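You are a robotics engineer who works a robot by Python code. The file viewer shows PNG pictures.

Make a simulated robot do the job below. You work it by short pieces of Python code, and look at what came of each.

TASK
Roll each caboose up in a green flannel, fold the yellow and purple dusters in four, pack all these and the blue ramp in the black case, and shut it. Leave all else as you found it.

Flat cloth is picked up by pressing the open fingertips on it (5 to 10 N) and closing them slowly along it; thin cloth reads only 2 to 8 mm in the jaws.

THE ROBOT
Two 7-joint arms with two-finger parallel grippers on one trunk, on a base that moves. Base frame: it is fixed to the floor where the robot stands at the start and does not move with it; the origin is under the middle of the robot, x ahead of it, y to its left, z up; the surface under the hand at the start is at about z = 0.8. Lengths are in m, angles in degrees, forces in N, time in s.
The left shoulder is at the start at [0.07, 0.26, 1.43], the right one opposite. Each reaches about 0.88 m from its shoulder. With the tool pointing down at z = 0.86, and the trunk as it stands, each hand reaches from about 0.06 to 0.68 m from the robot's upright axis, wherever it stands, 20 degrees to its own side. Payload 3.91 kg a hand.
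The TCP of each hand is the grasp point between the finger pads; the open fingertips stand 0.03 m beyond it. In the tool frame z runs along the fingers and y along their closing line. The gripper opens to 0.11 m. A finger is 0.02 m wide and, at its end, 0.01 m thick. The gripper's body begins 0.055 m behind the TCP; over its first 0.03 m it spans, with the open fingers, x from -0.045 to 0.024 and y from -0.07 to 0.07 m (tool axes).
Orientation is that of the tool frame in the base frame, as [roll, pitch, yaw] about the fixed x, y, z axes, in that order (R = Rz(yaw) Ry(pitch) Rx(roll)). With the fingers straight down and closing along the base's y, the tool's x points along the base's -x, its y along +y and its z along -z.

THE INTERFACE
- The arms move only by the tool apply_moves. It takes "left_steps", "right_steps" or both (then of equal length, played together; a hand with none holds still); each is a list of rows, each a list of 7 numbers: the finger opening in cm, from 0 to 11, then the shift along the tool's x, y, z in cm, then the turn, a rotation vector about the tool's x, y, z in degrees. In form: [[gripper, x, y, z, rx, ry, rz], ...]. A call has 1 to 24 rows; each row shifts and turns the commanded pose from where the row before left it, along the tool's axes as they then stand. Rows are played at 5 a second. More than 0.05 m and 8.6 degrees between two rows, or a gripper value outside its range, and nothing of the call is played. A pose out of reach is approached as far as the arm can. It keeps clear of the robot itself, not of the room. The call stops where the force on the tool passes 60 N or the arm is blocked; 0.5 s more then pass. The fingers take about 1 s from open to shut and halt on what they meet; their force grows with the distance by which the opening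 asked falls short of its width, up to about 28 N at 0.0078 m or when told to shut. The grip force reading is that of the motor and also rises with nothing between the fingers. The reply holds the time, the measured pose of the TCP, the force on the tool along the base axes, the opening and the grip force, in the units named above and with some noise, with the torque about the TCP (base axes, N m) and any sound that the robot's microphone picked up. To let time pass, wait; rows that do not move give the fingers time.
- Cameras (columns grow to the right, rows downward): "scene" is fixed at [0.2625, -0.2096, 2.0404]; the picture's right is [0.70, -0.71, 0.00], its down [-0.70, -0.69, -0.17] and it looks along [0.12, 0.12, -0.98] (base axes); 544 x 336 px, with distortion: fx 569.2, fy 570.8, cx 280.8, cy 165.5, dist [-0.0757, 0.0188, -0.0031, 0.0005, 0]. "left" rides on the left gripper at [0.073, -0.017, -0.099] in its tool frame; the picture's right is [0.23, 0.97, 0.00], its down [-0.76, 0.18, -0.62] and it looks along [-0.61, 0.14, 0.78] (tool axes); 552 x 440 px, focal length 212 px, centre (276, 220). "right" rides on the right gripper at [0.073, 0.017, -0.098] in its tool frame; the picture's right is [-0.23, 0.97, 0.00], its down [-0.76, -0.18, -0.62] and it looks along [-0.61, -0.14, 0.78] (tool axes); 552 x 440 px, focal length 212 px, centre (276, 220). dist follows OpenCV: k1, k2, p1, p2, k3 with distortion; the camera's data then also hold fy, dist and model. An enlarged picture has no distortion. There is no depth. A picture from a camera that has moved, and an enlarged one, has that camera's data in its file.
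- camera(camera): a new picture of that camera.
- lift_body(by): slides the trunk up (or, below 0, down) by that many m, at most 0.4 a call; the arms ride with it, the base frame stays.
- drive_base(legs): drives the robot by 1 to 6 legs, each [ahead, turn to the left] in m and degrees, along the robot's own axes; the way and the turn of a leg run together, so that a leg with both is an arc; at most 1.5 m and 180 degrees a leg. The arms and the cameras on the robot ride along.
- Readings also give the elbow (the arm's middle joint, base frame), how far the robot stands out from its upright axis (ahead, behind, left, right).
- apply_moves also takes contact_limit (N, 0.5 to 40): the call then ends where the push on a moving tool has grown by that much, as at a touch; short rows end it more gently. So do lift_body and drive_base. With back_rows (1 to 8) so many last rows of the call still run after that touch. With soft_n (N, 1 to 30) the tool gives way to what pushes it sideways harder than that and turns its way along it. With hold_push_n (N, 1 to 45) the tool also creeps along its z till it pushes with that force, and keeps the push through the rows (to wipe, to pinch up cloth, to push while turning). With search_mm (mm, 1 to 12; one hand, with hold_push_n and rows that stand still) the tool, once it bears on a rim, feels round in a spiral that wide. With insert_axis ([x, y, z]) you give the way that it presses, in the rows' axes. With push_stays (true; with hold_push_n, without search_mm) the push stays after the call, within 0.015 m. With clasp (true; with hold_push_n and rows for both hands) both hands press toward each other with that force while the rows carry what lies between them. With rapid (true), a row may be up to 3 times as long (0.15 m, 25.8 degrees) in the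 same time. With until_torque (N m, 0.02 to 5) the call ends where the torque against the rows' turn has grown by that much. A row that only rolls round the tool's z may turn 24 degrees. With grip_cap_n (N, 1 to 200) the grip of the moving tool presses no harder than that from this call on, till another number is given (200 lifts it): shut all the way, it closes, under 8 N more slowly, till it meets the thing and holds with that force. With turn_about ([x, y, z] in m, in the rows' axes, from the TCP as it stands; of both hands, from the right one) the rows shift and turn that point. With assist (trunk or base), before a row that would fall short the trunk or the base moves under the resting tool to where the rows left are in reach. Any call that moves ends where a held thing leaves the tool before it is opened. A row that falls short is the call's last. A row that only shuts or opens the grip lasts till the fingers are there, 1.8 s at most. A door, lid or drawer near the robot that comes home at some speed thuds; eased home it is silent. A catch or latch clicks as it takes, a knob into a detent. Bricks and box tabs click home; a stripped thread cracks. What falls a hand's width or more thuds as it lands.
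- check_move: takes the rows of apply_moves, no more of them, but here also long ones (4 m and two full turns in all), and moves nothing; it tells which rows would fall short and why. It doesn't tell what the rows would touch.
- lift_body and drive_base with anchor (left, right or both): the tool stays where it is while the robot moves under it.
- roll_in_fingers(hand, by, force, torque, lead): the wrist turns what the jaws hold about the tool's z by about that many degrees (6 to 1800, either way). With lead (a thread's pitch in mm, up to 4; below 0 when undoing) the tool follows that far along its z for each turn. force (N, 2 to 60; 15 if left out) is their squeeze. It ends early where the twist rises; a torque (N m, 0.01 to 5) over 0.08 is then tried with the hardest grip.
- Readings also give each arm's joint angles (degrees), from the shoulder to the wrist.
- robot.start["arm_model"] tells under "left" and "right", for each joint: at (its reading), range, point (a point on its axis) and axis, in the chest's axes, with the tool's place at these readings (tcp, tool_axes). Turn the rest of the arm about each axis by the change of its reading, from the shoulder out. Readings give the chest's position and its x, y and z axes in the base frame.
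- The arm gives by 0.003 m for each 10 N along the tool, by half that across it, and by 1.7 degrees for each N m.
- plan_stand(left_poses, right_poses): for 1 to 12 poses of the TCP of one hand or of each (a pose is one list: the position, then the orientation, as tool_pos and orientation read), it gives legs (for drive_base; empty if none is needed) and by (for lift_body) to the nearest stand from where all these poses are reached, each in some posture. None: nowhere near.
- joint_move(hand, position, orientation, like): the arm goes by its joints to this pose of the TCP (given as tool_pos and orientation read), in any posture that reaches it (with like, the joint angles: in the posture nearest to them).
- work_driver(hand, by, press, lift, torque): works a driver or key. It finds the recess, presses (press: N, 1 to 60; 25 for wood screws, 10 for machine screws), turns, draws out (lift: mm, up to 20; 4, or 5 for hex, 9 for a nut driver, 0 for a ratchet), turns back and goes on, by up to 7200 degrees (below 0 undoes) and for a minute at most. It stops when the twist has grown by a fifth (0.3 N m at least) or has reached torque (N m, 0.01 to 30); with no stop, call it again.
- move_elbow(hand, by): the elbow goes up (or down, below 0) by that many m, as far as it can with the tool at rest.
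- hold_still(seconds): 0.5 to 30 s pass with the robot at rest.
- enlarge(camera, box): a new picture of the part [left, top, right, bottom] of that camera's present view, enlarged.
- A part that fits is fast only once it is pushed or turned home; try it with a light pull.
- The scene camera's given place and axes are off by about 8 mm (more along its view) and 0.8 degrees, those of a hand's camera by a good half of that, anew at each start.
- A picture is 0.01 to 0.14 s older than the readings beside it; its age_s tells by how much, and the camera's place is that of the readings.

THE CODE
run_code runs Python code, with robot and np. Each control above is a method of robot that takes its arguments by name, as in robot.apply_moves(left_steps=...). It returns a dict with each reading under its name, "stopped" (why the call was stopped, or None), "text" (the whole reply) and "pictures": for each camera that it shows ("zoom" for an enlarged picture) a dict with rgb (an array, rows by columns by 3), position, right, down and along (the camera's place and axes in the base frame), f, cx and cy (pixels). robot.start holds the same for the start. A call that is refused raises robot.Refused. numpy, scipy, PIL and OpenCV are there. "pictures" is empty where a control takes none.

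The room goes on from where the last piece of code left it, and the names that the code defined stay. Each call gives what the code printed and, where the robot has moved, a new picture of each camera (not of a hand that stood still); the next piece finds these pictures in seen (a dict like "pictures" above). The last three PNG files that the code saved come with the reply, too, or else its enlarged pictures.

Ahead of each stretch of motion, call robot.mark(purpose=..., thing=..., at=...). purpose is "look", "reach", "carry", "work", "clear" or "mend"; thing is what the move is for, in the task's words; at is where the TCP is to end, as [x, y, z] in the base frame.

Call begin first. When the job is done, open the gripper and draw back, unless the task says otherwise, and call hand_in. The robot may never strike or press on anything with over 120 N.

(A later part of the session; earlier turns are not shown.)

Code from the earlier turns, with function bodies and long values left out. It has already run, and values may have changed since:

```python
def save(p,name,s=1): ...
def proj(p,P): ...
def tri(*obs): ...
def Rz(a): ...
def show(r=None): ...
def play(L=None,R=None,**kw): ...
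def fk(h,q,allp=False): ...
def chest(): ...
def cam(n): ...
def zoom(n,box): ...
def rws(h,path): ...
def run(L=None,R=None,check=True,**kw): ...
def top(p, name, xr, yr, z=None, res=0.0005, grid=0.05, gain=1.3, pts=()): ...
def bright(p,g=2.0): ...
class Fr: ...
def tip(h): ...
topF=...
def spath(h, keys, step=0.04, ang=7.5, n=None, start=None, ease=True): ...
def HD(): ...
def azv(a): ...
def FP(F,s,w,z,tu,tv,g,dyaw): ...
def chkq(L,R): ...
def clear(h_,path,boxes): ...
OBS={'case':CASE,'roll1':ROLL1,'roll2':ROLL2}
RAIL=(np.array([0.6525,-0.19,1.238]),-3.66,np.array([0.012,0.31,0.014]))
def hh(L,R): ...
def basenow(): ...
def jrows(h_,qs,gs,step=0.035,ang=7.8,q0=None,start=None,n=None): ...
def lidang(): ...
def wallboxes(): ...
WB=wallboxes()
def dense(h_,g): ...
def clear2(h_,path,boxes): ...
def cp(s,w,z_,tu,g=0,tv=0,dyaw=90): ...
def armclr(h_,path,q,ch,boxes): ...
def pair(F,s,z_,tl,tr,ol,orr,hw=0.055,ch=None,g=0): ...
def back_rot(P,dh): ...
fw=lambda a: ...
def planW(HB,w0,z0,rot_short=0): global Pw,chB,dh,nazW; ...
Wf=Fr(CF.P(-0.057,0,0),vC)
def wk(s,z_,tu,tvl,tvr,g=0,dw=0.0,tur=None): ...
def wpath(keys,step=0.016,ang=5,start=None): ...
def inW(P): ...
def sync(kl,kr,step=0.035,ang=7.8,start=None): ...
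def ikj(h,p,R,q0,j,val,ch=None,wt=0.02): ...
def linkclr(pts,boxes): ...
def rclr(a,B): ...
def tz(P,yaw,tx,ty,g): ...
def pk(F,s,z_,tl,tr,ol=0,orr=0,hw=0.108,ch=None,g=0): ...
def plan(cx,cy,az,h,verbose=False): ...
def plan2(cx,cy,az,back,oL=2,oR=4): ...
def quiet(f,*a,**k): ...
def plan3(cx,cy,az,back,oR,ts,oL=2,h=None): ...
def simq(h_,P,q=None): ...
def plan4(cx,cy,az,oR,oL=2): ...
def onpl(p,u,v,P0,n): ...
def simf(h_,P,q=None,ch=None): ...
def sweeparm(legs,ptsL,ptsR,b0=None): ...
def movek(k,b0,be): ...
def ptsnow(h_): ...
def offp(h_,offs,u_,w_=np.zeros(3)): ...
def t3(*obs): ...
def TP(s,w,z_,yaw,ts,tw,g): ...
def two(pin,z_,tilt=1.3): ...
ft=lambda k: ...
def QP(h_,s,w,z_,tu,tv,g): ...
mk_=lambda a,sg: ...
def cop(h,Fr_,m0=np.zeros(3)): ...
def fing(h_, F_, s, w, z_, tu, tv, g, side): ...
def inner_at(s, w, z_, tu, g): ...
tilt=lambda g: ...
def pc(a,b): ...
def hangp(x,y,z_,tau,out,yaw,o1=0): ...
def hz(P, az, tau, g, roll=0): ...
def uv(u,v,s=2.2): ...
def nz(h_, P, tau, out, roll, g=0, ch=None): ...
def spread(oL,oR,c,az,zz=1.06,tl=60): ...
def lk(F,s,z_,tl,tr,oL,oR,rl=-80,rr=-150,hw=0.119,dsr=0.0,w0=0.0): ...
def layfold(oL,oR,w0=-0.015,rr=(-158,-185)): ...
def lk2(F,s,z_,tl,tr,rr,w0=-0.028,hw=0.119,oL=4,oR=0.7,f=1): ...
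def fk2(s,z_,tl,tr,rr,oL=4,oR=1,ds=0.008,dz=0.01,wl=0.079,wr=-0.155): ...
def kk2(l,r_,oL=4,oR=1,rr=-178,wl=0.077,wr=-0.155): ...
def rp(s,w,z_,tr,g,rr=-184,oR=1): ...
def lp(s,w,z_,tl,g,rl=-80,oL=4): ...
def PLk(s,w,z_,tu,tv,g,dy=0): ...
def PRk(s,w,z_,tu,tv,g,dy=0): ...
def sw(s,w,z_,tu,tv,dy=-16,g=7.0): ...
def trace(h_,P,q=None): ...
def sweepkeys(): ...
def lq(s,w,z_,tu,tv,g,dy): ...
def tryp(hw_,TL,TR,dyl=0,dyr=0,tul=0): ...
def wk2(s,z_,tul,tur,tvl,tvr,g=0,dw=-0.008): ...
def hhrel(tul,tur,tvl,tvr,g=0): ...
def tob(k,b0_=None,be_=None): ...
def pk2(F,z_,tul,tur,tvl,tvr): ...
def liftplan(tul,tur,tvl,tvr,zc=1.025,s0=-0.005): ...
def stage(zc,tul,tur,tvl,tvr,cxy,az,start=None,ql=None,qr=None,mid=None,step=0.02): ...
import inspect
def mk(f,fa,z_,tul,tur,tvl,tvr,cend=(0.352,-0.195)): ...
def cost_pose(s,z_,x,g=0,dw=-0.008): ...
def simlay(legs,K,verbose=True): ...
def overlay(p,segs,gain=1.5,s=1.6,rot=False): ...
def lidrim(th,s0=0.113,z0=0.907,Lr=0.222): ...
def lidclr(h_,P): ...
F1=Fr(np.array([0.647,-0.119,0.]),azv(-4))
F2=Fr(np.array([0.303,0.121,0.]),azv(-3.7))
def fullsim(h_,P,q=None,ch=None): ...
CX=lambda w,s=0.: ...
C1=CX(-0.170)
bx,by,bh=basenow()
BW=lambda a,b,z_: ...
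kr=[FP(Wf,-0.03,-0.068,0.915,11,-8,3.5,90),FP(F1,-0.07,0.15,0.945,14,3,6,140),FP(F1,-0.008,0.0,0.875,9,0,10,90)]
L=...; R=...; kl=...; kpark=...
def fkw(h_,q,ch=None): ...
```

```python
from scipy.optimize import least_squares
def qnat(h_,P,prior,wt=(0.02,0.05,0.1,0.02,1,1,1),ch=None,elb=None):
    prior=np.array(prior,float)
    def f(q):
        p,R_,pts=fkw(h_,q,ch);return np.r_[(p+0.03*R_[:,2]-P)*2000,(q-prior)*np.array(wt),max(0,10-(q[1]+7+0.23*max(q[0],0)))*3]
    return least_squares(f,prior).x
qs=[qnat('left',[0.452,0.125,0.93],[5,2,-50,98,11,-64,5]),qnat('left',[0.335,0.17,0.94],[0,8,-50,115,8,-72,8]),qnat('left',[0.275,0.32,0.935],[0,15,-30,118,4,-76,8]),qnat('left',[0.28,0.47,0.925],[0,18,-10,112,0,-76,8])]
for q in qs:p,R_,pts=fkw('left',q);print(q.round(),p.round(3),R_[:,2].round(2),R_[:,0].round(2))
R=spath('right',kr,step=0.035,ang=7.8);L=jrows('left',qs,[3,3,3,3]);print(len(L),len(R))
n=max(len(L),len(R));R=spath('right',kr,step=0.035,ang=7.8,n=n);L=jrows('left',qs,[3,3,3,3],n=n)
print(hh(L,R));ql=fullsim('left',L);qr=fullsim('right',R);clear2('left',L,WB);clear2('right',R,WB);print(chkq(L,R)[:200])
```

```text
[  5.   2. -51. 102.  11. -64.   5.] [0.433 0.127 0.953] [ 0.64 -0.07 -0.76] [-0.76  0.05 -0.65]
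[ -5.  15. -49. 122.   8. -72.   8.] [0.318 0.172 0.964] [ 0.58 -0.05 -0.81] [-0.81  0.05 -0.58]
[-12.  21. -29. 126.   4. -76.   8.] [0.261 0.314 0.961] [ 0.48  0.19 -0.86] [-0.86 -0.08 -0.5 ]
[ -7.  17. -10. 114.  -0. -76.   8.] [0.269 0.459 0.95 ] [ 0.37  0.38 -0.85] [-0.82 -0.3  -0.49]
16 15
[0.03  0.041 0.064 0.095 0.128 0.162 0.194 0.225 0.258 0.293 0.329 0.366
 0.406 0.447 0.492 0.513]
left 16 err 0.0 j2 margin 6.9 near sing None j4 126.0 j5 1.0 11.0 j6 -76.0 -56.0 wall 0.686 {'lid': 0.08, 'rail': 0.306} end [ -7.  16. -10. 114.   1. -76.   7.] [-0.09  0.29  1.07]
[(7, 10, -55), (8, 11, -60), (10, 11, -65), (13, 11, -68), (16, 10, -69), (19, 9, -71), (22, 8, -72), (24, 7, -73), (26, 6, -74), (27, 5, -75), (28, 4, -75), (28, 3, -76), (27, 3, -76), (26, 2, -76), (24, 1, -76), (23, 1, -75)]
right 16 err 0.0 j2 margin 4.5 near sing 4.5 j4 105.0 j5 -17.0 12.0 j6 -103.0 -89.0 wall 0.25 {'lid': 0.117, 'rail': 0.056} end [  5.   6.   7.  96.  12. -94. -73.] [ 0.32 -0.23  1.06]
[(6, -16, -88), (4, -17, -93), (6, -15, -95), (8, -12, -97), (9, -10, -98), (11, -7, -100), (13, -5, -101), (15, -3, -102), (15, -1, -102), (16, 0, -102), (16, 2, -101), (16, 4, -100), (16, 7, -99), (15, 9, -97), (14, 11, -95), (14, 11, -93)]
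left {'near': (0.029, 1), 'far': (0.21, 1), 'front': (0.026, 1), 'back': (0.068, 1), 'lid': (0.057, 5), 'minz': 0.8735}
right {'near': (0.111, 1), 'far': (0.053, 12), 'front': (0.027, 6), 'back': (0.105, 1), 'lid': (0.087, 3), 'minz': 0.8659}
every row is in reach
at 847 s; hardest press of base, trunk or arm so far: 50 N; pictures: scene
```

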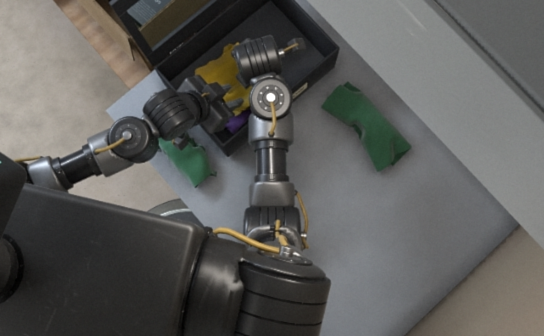

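```python
kr=[FP(Wf,-0.03,-0.072,0.915,10,-12,3.5,90),FP(F1,-0.07,0.15,0.945,14,3,6,140),FP(F1,-0.008,0.0,0.875,9,0,10,90)]
R=spath('right',kr,step=0.035,ang=7.8,n=16);print(hh(L,R)[:4]);qr=fullsim('right',R);clear2('right',R,WB)
if hh(L,R).min()>=0.027:
    robot.mark(purpose='reach',thing='red caboose in its flannel',at=FP(F1,0,0,0.812,6,0,10,90)[0].tolist())
    r=run(L,R)
    pr=cam('right');save(bright(pr,1.5),'r.png',1.6)
    z=zoom('scene',[165,10,305,140]);save(bright(z,1.5),'s.png',1.9)
```

```text
[0.029 0.038 0.059 0.091]
right 16 err 0.0 j2 margin 7.0 near sing 7.0 j4 105.0 j5 -16.0 14.0 j6 -103.0 -88.0 wall 0.249 {'lid': 0.114, 'rail': 0.057} end [  5.   6.   7.  96.  14. -94. -74.] [ 0.32 -0.23  1.06]
[(7, -16, -88), (9, -15, -92), (10, -13, -94), (11, -10, -96), (12, -8, -98), (13, -6, -99), (14, -4, -101), (15, -2, -102), (16, 0, -102), (16, 2, -102), (16, 4, -101), (16, 6, -100), (16, 8, -99), (15, 10, -97), (14, 12, -95), (14, 13, -93)]
right {'near': (0.11, 1), 'far': (0.053, 11), 'front': (0.027, 6), 'back': (0.104, 1), 'lid': (0.085, 3), 'minz': 0.8659}
left 16 rows; err 0.0 elbow [-0.14  0.21  1.05] [0.03 0.29 1.07] j5pt y 0.14 j5 1.0 11.0 j6 -76.0 end q [ -7.  16. -10. 114.   1. -76.   7.]
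right 16 rows; err 0.0 elbow [ 0.31 -0.23  1.06] [ 0.34 -0.16  1.07] j5pt y -0.13 j5 -16.0 14.0 j6 -103.0 end q [  5.   6.   7.  96.  14. -94. -74.]
check: every row is in reach
  !! hardest press of base, trunk or arm so far: 50 N
  !! stops so far: 3
left [0.2675, 0.4584, 0.9519] [166.8, 29.6, -159.7] F [0.2, 0.6, 0.3] w 0.0302 gf 0.1 el [-0.096, 0.294, 1.0661] q [-6.8, 16.6, -11.1, 114.6, 4.4, -76.1, 4.5]
right [0.6353, -0.1179, 0.9032] [-171.5, 0.0, -93.9] F [-0.2, -0.3, 0.7] w 0.1003 gf 0.0 el [0.322, -0.229, 1.059] q [5.1, 5.9, 6.3, 95.6, 16.7, -94.0, -77.1]
t 850.7 base [0.0473, -0.0425, 31.9] chest [0.0477, -0.0437, 1.4312] out [0.52, 0.28, 0.43, 0.44]
at 851 s; hardest press of base, trunk or arm so far: 50 N; pictures: scene, right, left, r.png, s.png
```

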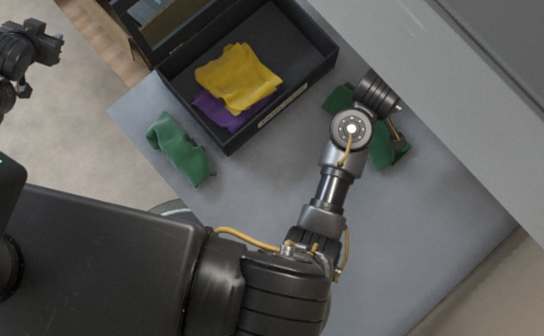

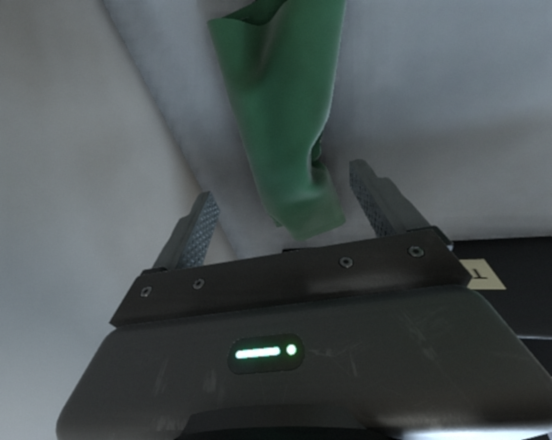

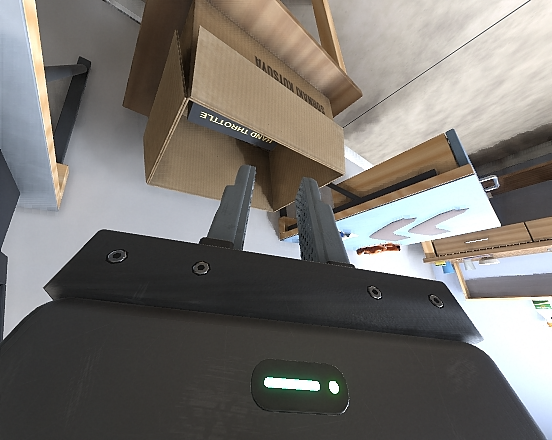

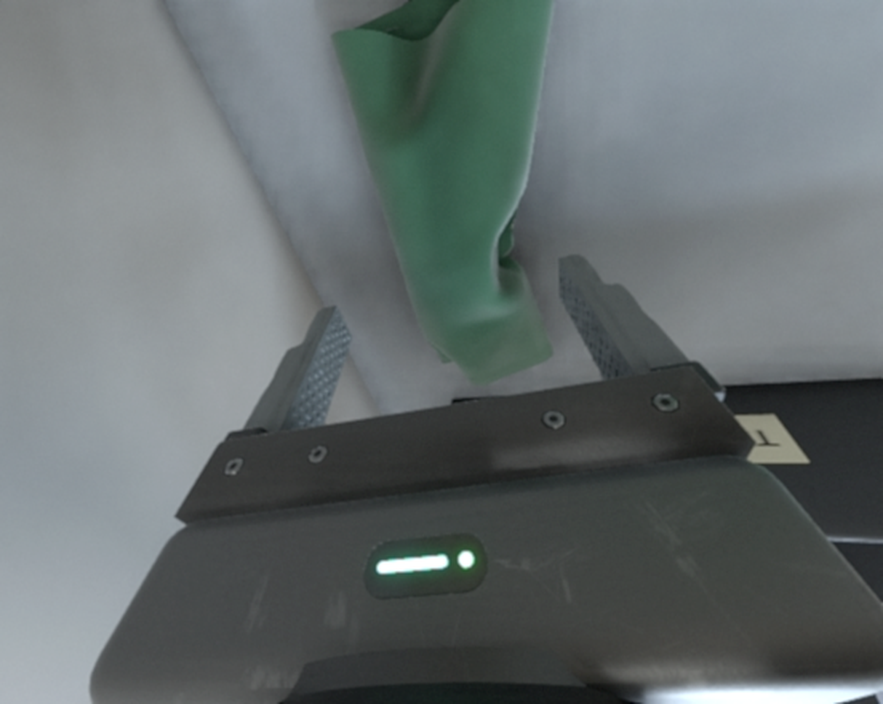

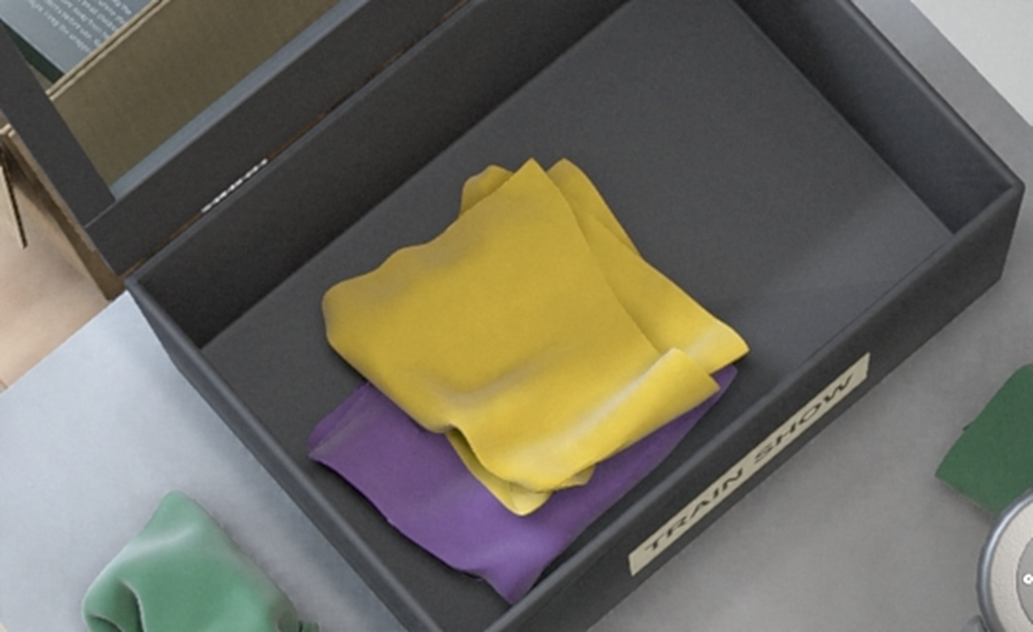

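```python
zY=z
save(topF(z,Wf,(-0.13,0.13),(-0.23,0.12),0.825,res=0.0004,gain=1.5),'a.png')
save(np.hstack([top(pr,None,(0.56,0.74),(-0.24,0.0),z=zz,gain=1.5,res=0.0004,grid=0.02) for zz in(0.815,0.835)]),'b.png')
z2=zoom('scene',[130,100,240,200]);save(top(z2,None,(0.22,0.39),(0.0,0.26),z=0.825,gain=1.3,res=0.0003,grid=0.02),'c.png')
```

```text
at 851 s; hardest press of base, trunk or arm so far: 50 N; pictures: a.png, b.png, c.png
```

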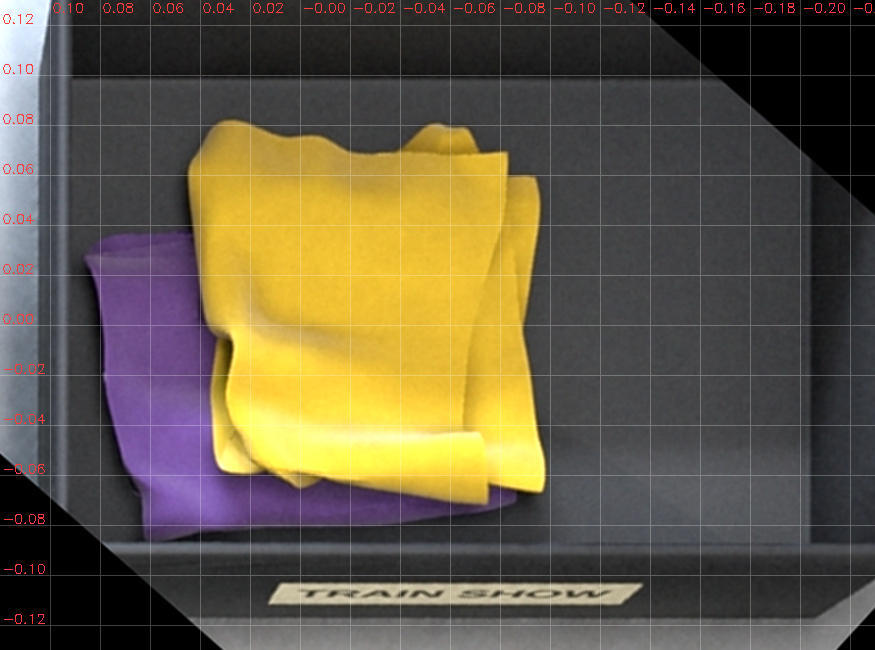

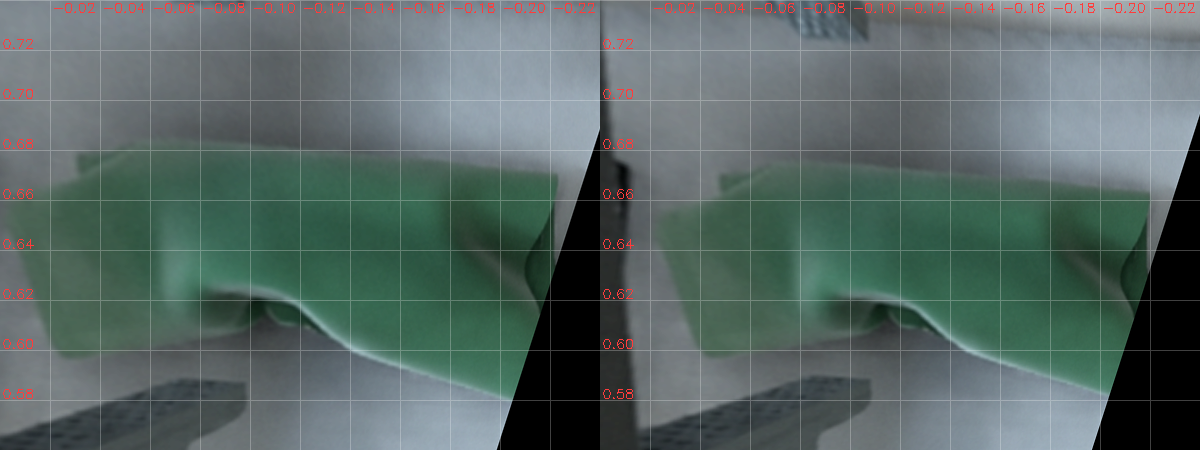

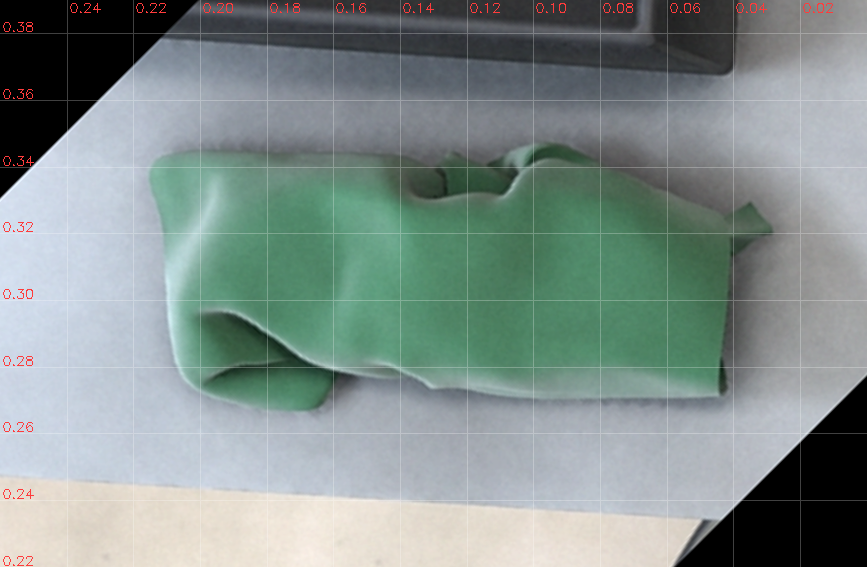

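```python
F1=Fr(np.array([0.649,-0.120,0.]),azv(-4))
P=spath('right',[FP(F1,0,0,0.8125,5,0,10,90)],step=0.022);clear('right',P,{'case':OBS['case']});fullsim('right',P)
r=run(R=P)
r=play(R=[[g,0,0,0,0,0,0] for g in(8.6,7.4,6.4)]+[[0,0,0,0,0,0,0]]*2,grip_cap_n=11);show(r)
pr=cam('right');save(bright(pr,1.6),'r.png',1.6)
```

```text
right {'case': (0.097, 2), 'wall': 0.282, 'minz': 0.8074}
right 4 err 0.0 j2 margin 11.9 near sing 11.9 j4 93.0 j5 14.0 16.0 j6 -92.0 -85.0 wall 0.259 {'lid': 0.304, 'rail': 0.088} end [  9.   3.  13.  81.  14. -85. -81.] [ 0.33 -0.2   1.06]
[(13, 16, -92), (13, 15, -89), (12, 14, -86), (12, 13, -85)]
right 4 rows; err 0.0 elbow [ 0.32 -0.22  1.06] [ 0.33 -0.2   1.06] j5pt y -0.13 j5 14.0 16.0 j6 -92.0 end q [  9.   3.  13.  81.  14. -85. -81.]
check: every row is in reach
  !! hardest press of base, trunk or arm so far: 50 N
  !! stops so far: 3
left [0.2676, 0.4579, 0.9519] [166.7, 29.6, -159.7] F [0.4, 0.4, 0.1] w 0.0302 gf 0.0 el [-0.097, 0.295, 1.066] q [-6.8, 16.8, -11.4, 114.7, 4.6, -76.1, 4.6]
right [0.646, -0.1187, 0.843] [-175.0, 0.1, -93.9] F [-0.4, 0.0, 0.9] w 0.1003 gf 0.1 el [0.333, -0.202, 1.063] q [8.9, 2.8, 12.6, 80.8, 13.5, -85.3, -80.4]
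t 851.9 base [0.0473, -0.0425, 31.9] chest [0.0479, -0.0438, 1.4312] out [0.53, 0.28, 0.43, 0.45]
  !! hardest press of base, trunk or arm so far: 50 N
  !! stops so far: 3
left [0.2676, 0.4578, 0.9519] [166.7, 29.6, -159.7] F [0.1, 0.4, 0.2] w 0.0302 gf 0.0 el [-0.097, 0.295, 1.066] q [-6.8, 16.8, -11.4, 114.7, 4.6, -76.1, 4.6]
right [0.6465, -0.1196, 0.8426] [-175.2, 0.1, -93.9] F [-0.7, 0.0, 0.3] w 0.0444 gf 9.0 el [0.334, -0.202, 1.063] q [9.0, 2.8, 12.7, 80.6, 13.4, -85.3, -80.4]
t 855.9 base [0.0473, -0.0425, 31.9] chest [0.0479, -0.0439, 1.4312] out [0.52, 0.28, 0.43, 0.45]
at 856 s; hardest press of base, trunk or arm so far: 50 N; pictures: scene, right, r.png
```

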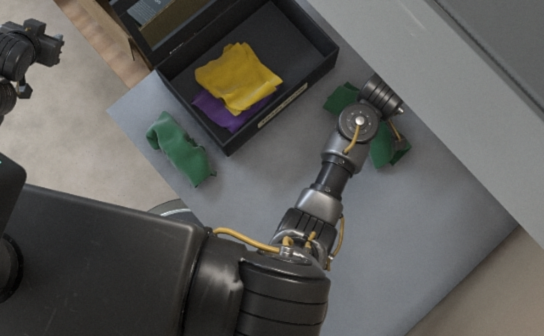

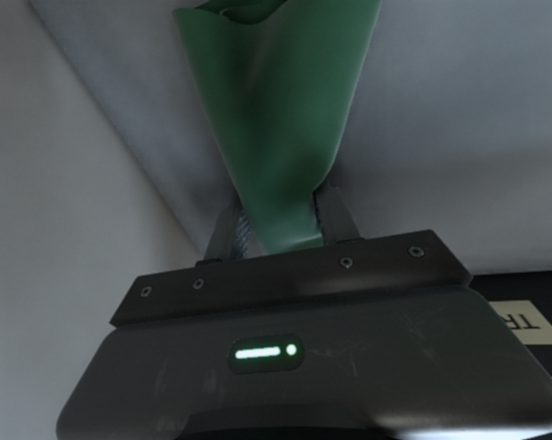

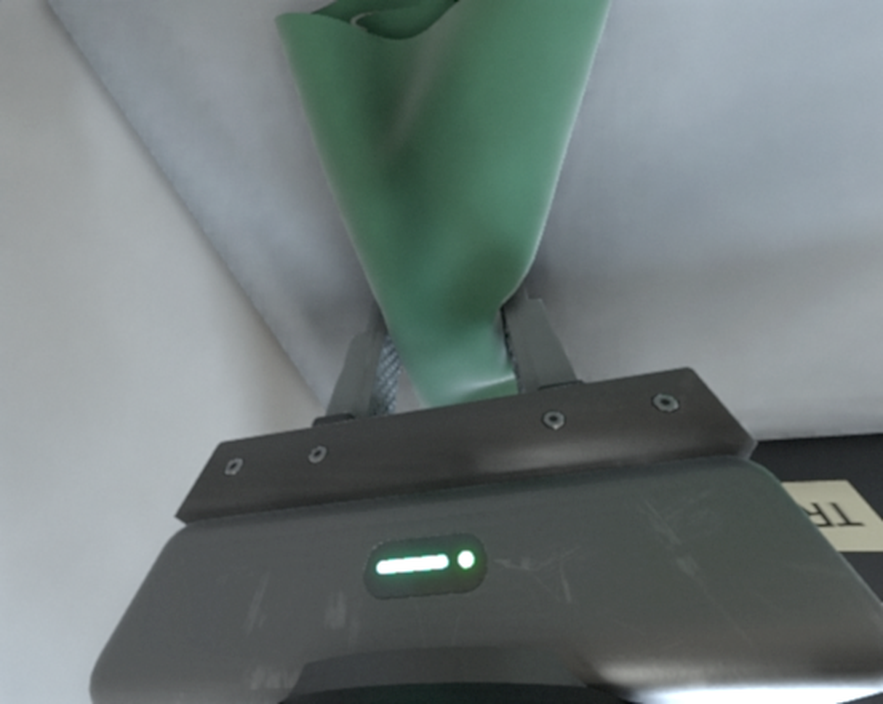

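```python
P=spath('right',[FP(F1,-0.006,0,0.87,9,0,0,90),FP(F1,-0.055,0.012,0.975,20,0,0,90)],step=0.028);fullsim('right',P);clear2('right',P,{'rail':RAIL})
robot.mark(purpose='carry',thing='red caboose in its flannel',at=FP(C1,0,0,0.817,14,0,0,90)[0].tolist())
r=run(R=P)
pr=cam('right');save(bright(pr,1.6),'r.png',1.6);z=zoom('scene',[270,50,420,190]);save(bright(z,1.5),'s.png',1.6)
pl=cam('left');print(proj(pl,tip('right')))
```

```text
right 8 err 0.0 j2 margin 12.2 near sing 12.2 j4 122.0 j5 13.0 17.0 j6 -104.0 -87.0 wall 0.167 {'lid': 0.296, 'rail': 0.055} end [  -1.   19.  -12.  122.   13. -104.  -52.] [ 0.33 -0.32  1.07]
[(12, 14, -87), (13, 15, -90), (14, 15, -93), (16, 16, -95), (18, 16, -98), (21, 16, -100), (25, 14, -102), (26, 13, -104)]
right {'rail': (0.046, 5), 'minz': 0.826}
right 8 rows; err 0.0 elbow [ 0.32 -0.32  1.06] [ 0.33 -0.21  1.07] j5pt y -0.14 j5 13.0 17.0 j6 -104.0 end q [  -1.   19.  -12.  122.   13. -104.  -52.]
check: every row is in reach
  !! hardest press of base, trunk or arm so far: 50 N
  !! stops so far: 3
left [0.2678, 0.4581, 0.9516] [166.7, 29.6, -159.7] F [0.2, 0.5, 0.0] w 0.0302 gf 0.0 el [-0.097, 0.294, 1.066] q [-6.8, 16.8, -11.3, 114.6, 4.5, -76.0, 4.5]
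right [0.5837, -0.1029, 1.0027] [-160.1, -0.1, -94.3] F [-0.4, 0.1, -0.5] w 0.0442 gf 8.9 el [0.336, -0.323, 1.075] q [-0.5, 21.2, -14.8, 121.9, 17.2, -104.3, -51.8]
t 858.1 base [0.0473, -0.0425, 31.9] chest [0.0482, -0.0438, 1.4312] out [0.48, 0.28, 0.43, 0.46]
[-10187.5143    824.9459]
at 860 s; hardest press of base, trunk or arm so far: 50 N; pictures: scene, right, r.png, s.png
```

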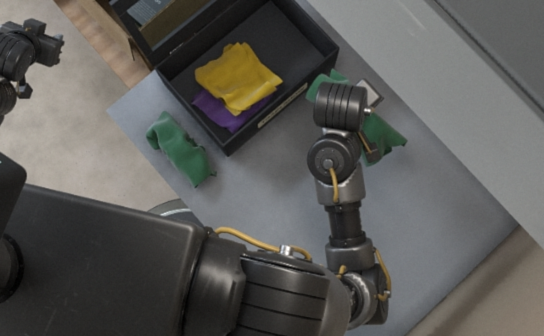

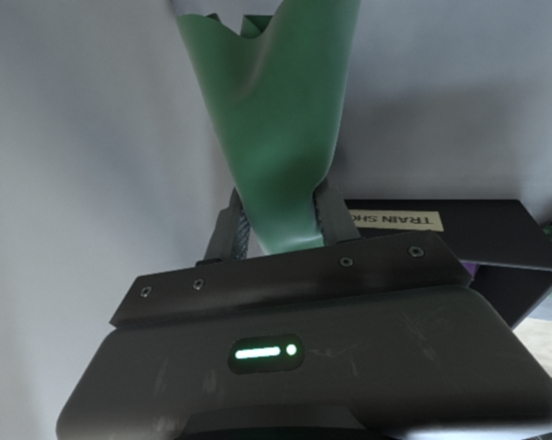

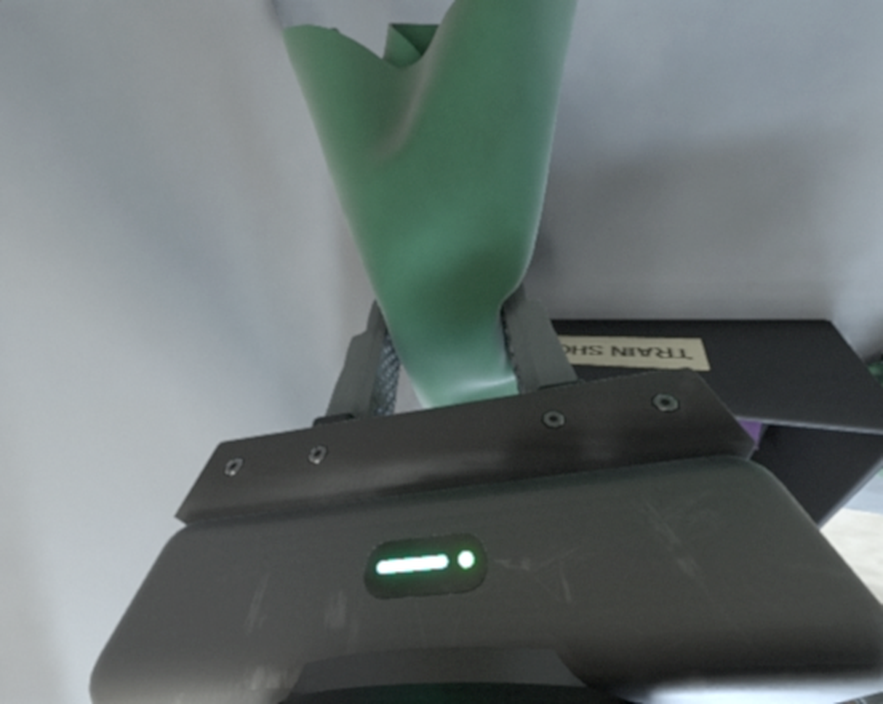

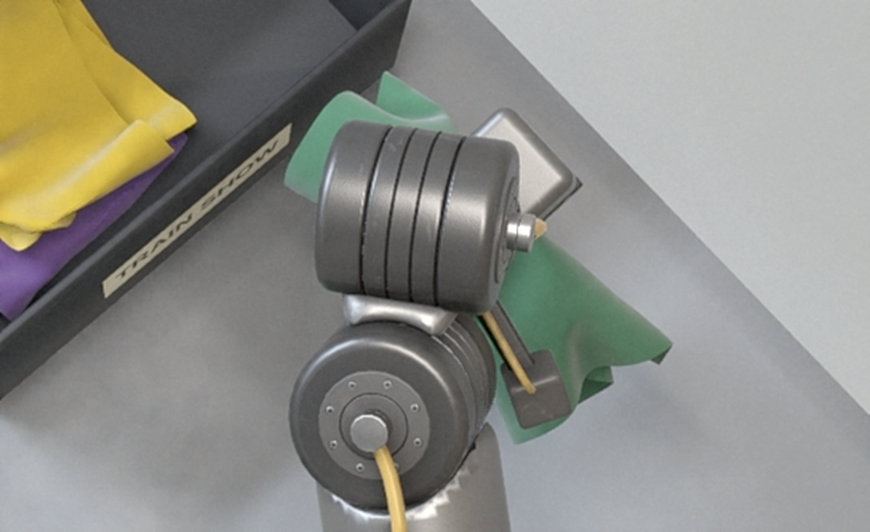

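```python
C1=CX(-0.170,0.001)
P=spath('right',[FP(C1,-0.08,-0.16,0.992,22,0,0,90),FP(C1,-0.08,-0.03,0.988,20,0,0,90),FP(C1,-0.078,0,0.965,18,0,0,90)],step=0.032);fullsim('right',P);clear2('right',P,{'rail':RAIL,**WB})
r=run(R=P)
pr=cam('right');save(bright(pr,1.9),'r.png',1.6);z=zoom('scene',[200,0,350,130]);save(bright(z,1.6),'s.png',1.6)
```

```text
right 10 err 0.0 j2 margin 16.7 near sing None j4 124.0 j5 5.0 15.0 j6 -111.0 -104.0 wall 0.161 {'lid': 0.053, 'rail': 0.083} end [  25.    4.  -39.   92.    5. -104.  -23.] [ 0.4  -0.14  1.1 ]
[(29, 15, -105), (31, 11, -107), (31, 8, -109), (30, 6, -110), (28, 5, -110), (25, 5, -110), (23, 5, -110), (21, 4, -109), (18, 5, -106), (17, 5, -104)]
right {'rail': (0.093, 1), 'near': (0.152, 10), 'far': (0.126, 10), 'front': (0.081, 6), 'back': (0.11, 10), 'lid': (0.062, 10), 'minz': 0.9625}
right 10 rows; err 0.0 elbow [ 0.34 -0.32  1.08] [ 0.41 -0.14  1.1 ] j5pt y -0.13 j5 5.0 15.0 j6 -111.0 end q [  25.    4.  -39.   92.    5. -104.  -23.]
check: right hand would fall short: row 2, 3, 4, 5, 6, 7, 8 (row 2: the arm would meet the robot's body; short by 0.013 m and 0.0 degrees; another posture of the arm reaches the last pose; with assist the robot looks for a place from which the rows are in reach)
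Traceback (most recent call last):
  File "code518", line 3, in <module>
    r=run(R=P)
  File "code17", line 61, in run
    if not ok:raise RuntimeError('not moved')
              ^^^^^^^^^^^^^^^^^^^^^^^^^^^^^^^
RuntimeError: not moved
at 860 s; hardest press of base, trunk or arm so far: 50 N; pictures: scene
```

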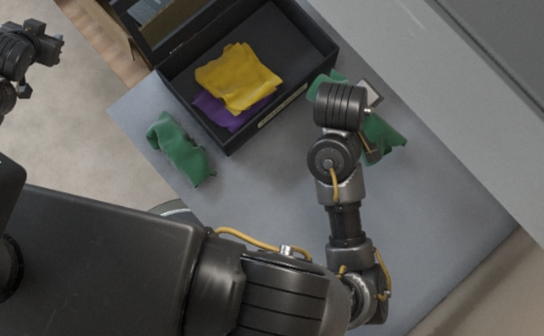

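```python
for tu,tv in((27,5),(30,8)):
    P=spath('right',[FP(C1,-0.075,-0.16,0.99,tu,tv,0,90),FP(C1,-0.075,-0.035,0.985,tu-2,tv,0,90),FP(C1,-0.076,0,0.958,20,0,0,90)],step=0.032);fullsim('right',P);clear2('right',P,{'rail':RAIL,**WB});print(chkq(None,P))
```

```text
right 10 err 0.0 j2 margin 17.7 near sing None j4 125.0 j5 3.0 15.0 j6 -104.0 -102.0 wall 0.158 {'lid': 0.05, 'rail': 0.086} end [  25.    5.  -41.   92.    3. -103.  -19.] [ 0.41 -0.14  1.1 ]
[(29, 15, -103), (31, 11, -103), (33, 7, -102), (34, 4, -102), (31, 3, -103), (29, 3, -103), (27, 2, -103), (24, 2, -102), (20, 2, -103), (18, 2, -102)]
right {'rail': (0.096, 1), 'near': (0.144, 10), 'far': (0.122, 10), 'front': (0.077, 6), 'back': (0.107, 10), 'lid': (0.062, 10), 'minz': 0.9553}
right hand would fall short: row 3, 4, 5, 6, 7, 8, 9, 10 (row 3: the arm would meet the robot's body; short by 0.02 m and 2.0 degrees; another posture of the arm reaches the last pose; with assist the robot looks for a place from which the rows are in reach)
right 10 err 0.0 j2 margin 17.4 near sing 34.6 j4 126.0 j5 0.0 15.0 j6 -103.0 -98.0 wall 0.149 {'lid': 0.05, 'rail': 0.088} end [  25.    5.  -40.   92.    0. -103.  -18.] [ 0.41 -0.14  1.1 ]
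[(29, 15, -103), (32, 11, -100), (36, 5, -98), (37, 2, -97), (35, 1, -98), (32, 0, -99), (29, 0, -99), (26, 0, -99), (20, 0, -102), (17, 0, -102)]
right {'rail': (0.098, 1), 'near': (0.144, 10), 'far': (0.122, 10), 'front': (0.077, 6), 'back': (0.107, 10), 'lid': (0.062, 10), 'minz': 0.9553}
right hand would fall short: row 9, 10 (row 9: the arm would meet the robot's body; short by 0.014 m and 3.0 degrees; another posture of the arm reaches the last pose; with assist the robot looks for a place from which the rows are in reach)
at 860 s; hardest press of base, trunk or arm so far: 50 N; pictures: scene
```

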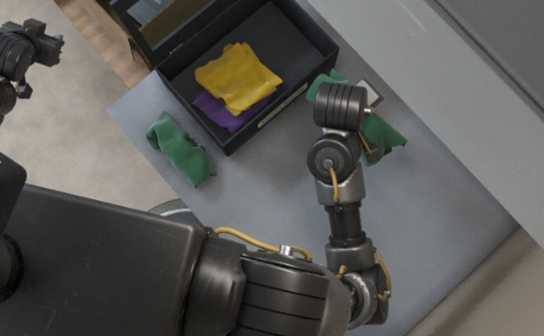

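```python
P=spath('right',[FP(C1,-0.075,-0.16,0.99,30,8,0,90),FP(C1,-0.075,-0.035,0.984,29,8,0,90),FP(C1,-0.074,0,0.958,26,1.5,0,90)],step=0.032);q1=fullsim('right',P);ck=chkq(None,P);print(ck)
P2_=spath('right',[FP(C1,-0.074,0,0.88,18,0,0,90),FP(C1,0,0,0.82,14,0,0,90)],start=P[-1],step=0.018);fullsim('right',P2_,q1);print(chkq(None,P+P2_));clear2('right',P2_,WB)
if ck.startswith('every'):
    r=run(R=P)
    pr=cam('right');save(bright(pr,1.9),'r.png',1.6);z=zoom('scene',[200,0,350,130]);save(bright(z,1.6),'s.png',1.6)
```

```text
right 10 err 0.0 j2 margin 21.9 near sing 27.7 j4 126.0 j5 -1.0 16.0 j6 -103.0 -98.0 wall 0.149 {'lid': 0.054, 'rail': 0.088} end [  27.    9.  -48.   94.   -1. -100.  -10.] [ 0.42 -0.16  1.1 ]
[(29, 15, -103), (32, 11, -100), (36, 5, -98), (37, 2, -97), (35, 0, -98), (33, 0, -99), (30, 0, -99), (28, 0, -98), (24, 0, -100), (22, 0, -100)]
every row is in reach
right 12 err 0.0 j2 margin 14.3 near sing 14.8 j4 92.0 j5 -7.0 -1.0 j6 -99.0 -72.0 wall 0.33 {'lid': 0.046, 'rail': 0.136} end [ 31.   0. -29.  51.  -7. -72. -21.] [ 0.42 -0.1   1.12]
[(21, 0, -98), (20, 0, -96), (19, -1, -94), (18, -1, -92), (16, -2, -90), (16, -2, -88), (15, -3, -85), (15, -3, -83), (15, -4, -80), (14, -5, -77), (14, -6, -73), (14, -7, -72)]
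every row is in reach
right {'near': (0.106, 6), 'far': (0.01, 12), 'front': (0.021, 12), 'back': (0.06, 9), 'lid': (0.062, 8), 'minz': 0.8181}
right 10 rows; err 0.0 elbow [ 0.34 -0.34  1.08] [ 0.43 -0.16  1.1 ] j5pt y -0.14 j5 -1.0 16.0 j6 -103.0 end q [  27.    9.  -48.   94.   -1. -100.  -10.]
check: every row is in reach
  !! hardest press of base, trunk or arm so far: 50 N
  !! stops so far: 3
left [0.2676, 0.4581, 0.9517] [166.7, 29.6, -159.7] F [0.2, 0.8, 0.2] w 0.0302 gf 0.0 el [-0.097, 0.294, 1.066] q [-6.8, 16.8, -11.3, 114.6, 4.5, -76.0, 4.5]
right [0.5613, 0.144, 0.9849] [-153.6, 1.5, -92.5] F [-0.5, -0.2, 0.0] w 0.0439 gf 11.0 el [0.423, -0.159, 1.103] q [26.6, 9.0, -47.6, 94.0, -2.6, -99.7, -8.4]
t 862.0 base [0.0473, -0.0425, 31.9] chest [0.0478, -0.044, 1.4312] out [0.58, 0.28, 0.43, 0.37]
at 863 s; hardest press of base, trunk or arm so far: 50 N; pictures: scene, right, r.png, s.png
```

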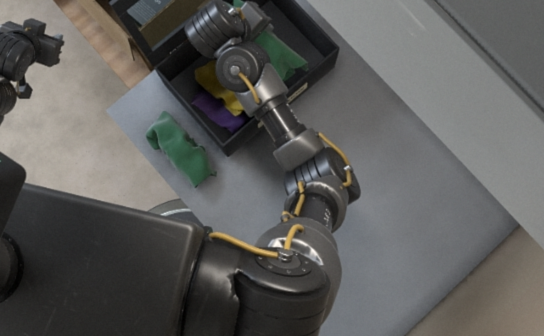

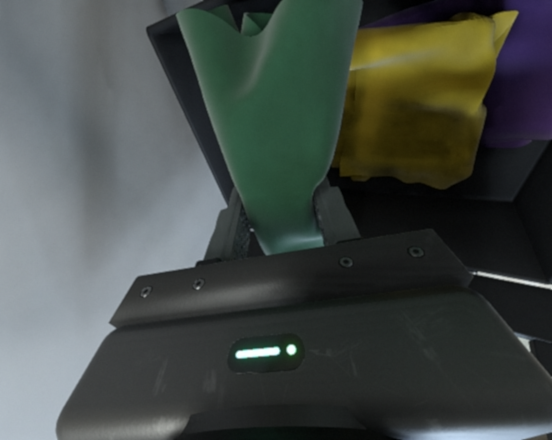

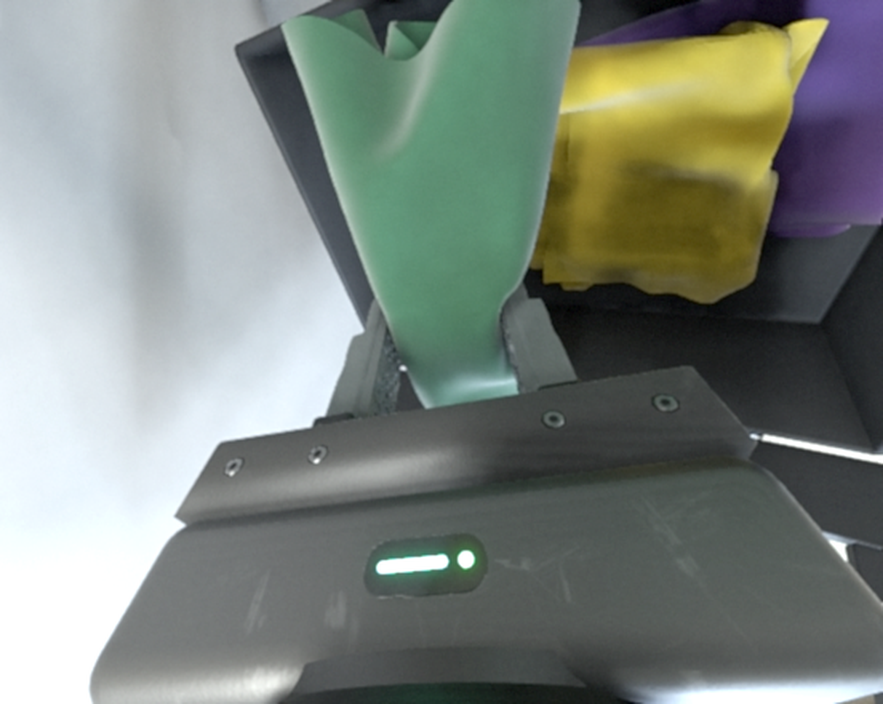

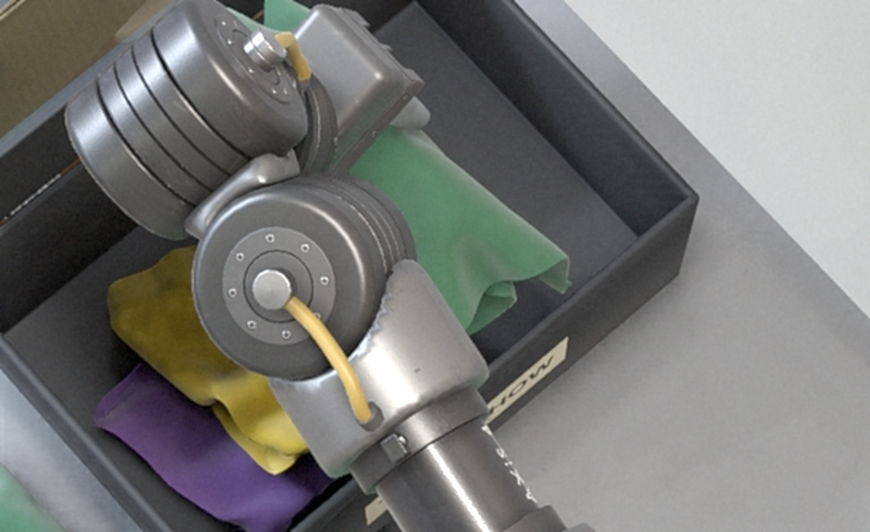

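```python
for a,b in(((283,22),(568,259)),((362,11),(565,293)),((392,22),(513,283)),((405,58),(490,284))):
    X,e=tri((pr,a[0]/1.6,a[1]/1.6),(z,b[0]/1.6,b[1]/1.6));print(Wf.loc(X).round(3),e)
print(Wf.loc(tip('right')))
zz_=zoom('scene',[265,45,325,105]);save(bright(zz_,1.7),'a.png',1.5);zq=zoom('right',[160,0,380,90]);save(bright(zq,2),'b.png',1.5)
```

```text
[-0.102 -0.129  0.958] [0.0015, 0.0015]
[-0.104 -0.129  0.913] [0.0017, 0.0017]
[-0.093 -0.103  0.942] [0.002, 0.002]
[-0.085 -0.094  0.949] [0.001, 0.001]
[ 0.0003 -0.0952  0.958 ]
at 863 s; hardest press of base, trunk or arm so far: 50 N; pictures: a.png, b.png
```

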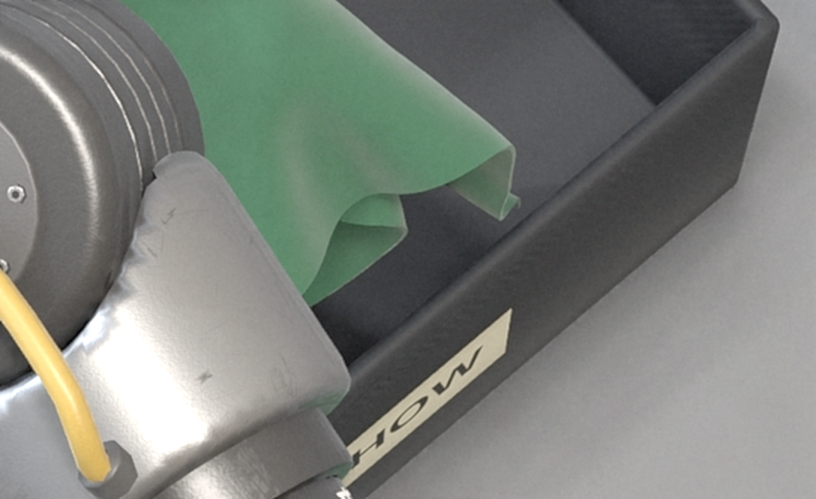

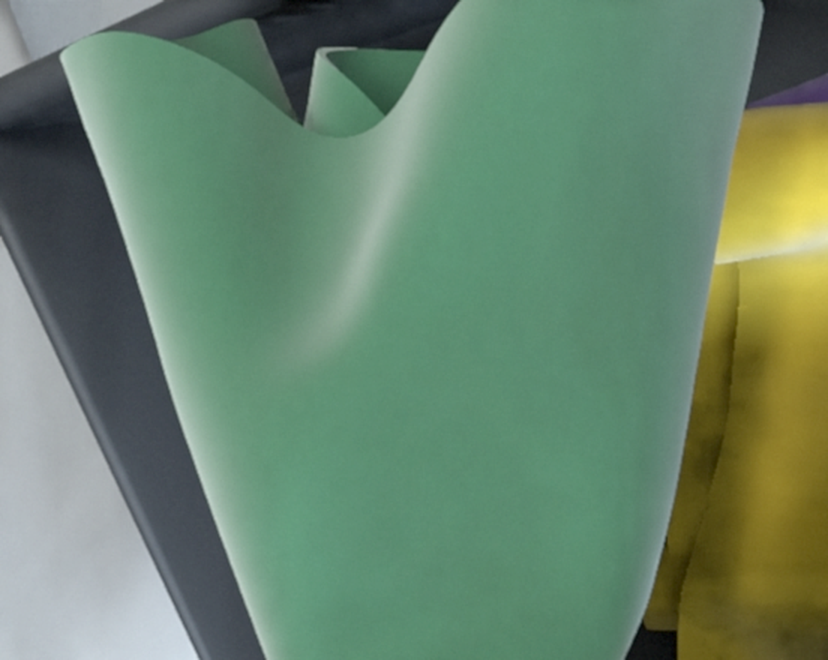

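```python
C1=CX(-0.169,0.002)
P=spath('right',[FP(C1,-0.072,0,0.925,22,0,0,90),FP(C1,-0.066,0,0.872,17,0,0,90),FP(C1,-0.022,0,0.833,14,0,0,90),FP(C1,0,0,0.8245,13,0,0,90)],step=0.017);fullsim('right',P);o=clear2('right',P,WB)
r=run(R=P)
pr=cam('right');save(bright(pr,2.1),'r.png',1.6);z=zoom('scene',[200,0,350,130]);save(bright(z,1.6),'s.png',1.6)
kk=FP(C1,0,0,0.816,13,0,6.0,90);clear2('right',[kk],WB)
```

```text
right 12 err 0.0 j2 margin 14.1 near sing 14.5 j4 92.0 j5 -9.0 -3.0 j6 -99.0 -73.0 wall 0.33 {'lid': 0.045, 'rail': 0.134} end [ 31.  -0. -27.  52.  -9. -73. -21.] [ 0.42 -0.1   1.12]
[(21, -2, -98), (20, -2, -97), (18, -3, -95), (17, -3, -92), (16, -3, -90), (15, -4, -87), (15, -5, -85), (15, -5, -82), (14, -6, -79), (14, -7, -77), (14, -8, -74), (14, -8, -73)]
right {'near': (0.111, 5), 'far': (0.014, 12), 'front': (0.026, 12), 'back': (0.059, 11), 'lid': (0.061, 4), 'minz': 0.8227}
right 12 rows; err 0.0 elbow [ 0.39 -0.16  1.09] [ 0.42 -0.1   1.12] j5pt y 0.07 j5 -9.0 -3.0 j6 -99.0 end q [ 31.  -0. -27.  52.  -9. -73. -21.]
check: every row is in reach
  !! hardest press of base, trunk or arm so far: 50 N
  !! stops so far: 3
left [0.2672, 0.4581, 0.9517] [166.7, 29.6, -159.7] F [0.1, 0.7, 0.4] w 0.0302 gf 0.1 el [-0.097, 0.294, 1.066] q [-6.8, 16.8, -11.3, 114.6, 4.5, -76.0, 4.5]
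right [0.6412, 0.1417, 0.8543] [-166.9, 0.0, -94.1] F [-1.4, -0.2, 1.2] w 0.0439 gf 10.8 el [0.424, -0.098, 1.122] q [31.3, 0.0, -27.4, 51.9, -8.5, -73.6, -20.8]
t 865.3 base [0.0473, -0.0425, 31.9] chest [0.0473, -0.0439, 1.4312] out [0.65, 0.28, 0.43, 0.32]
right {'near': (0.173, 1), 'far': (0.003, 1), 'front': (0.019, 1), 'back': (0.059, 1), 'lid': (0.061, 1), 'minz': 0.8075}
at 865 s; hardest press of base, trunk or arm so far: 50 N; pictures: scene, right, r.png, s.png
```

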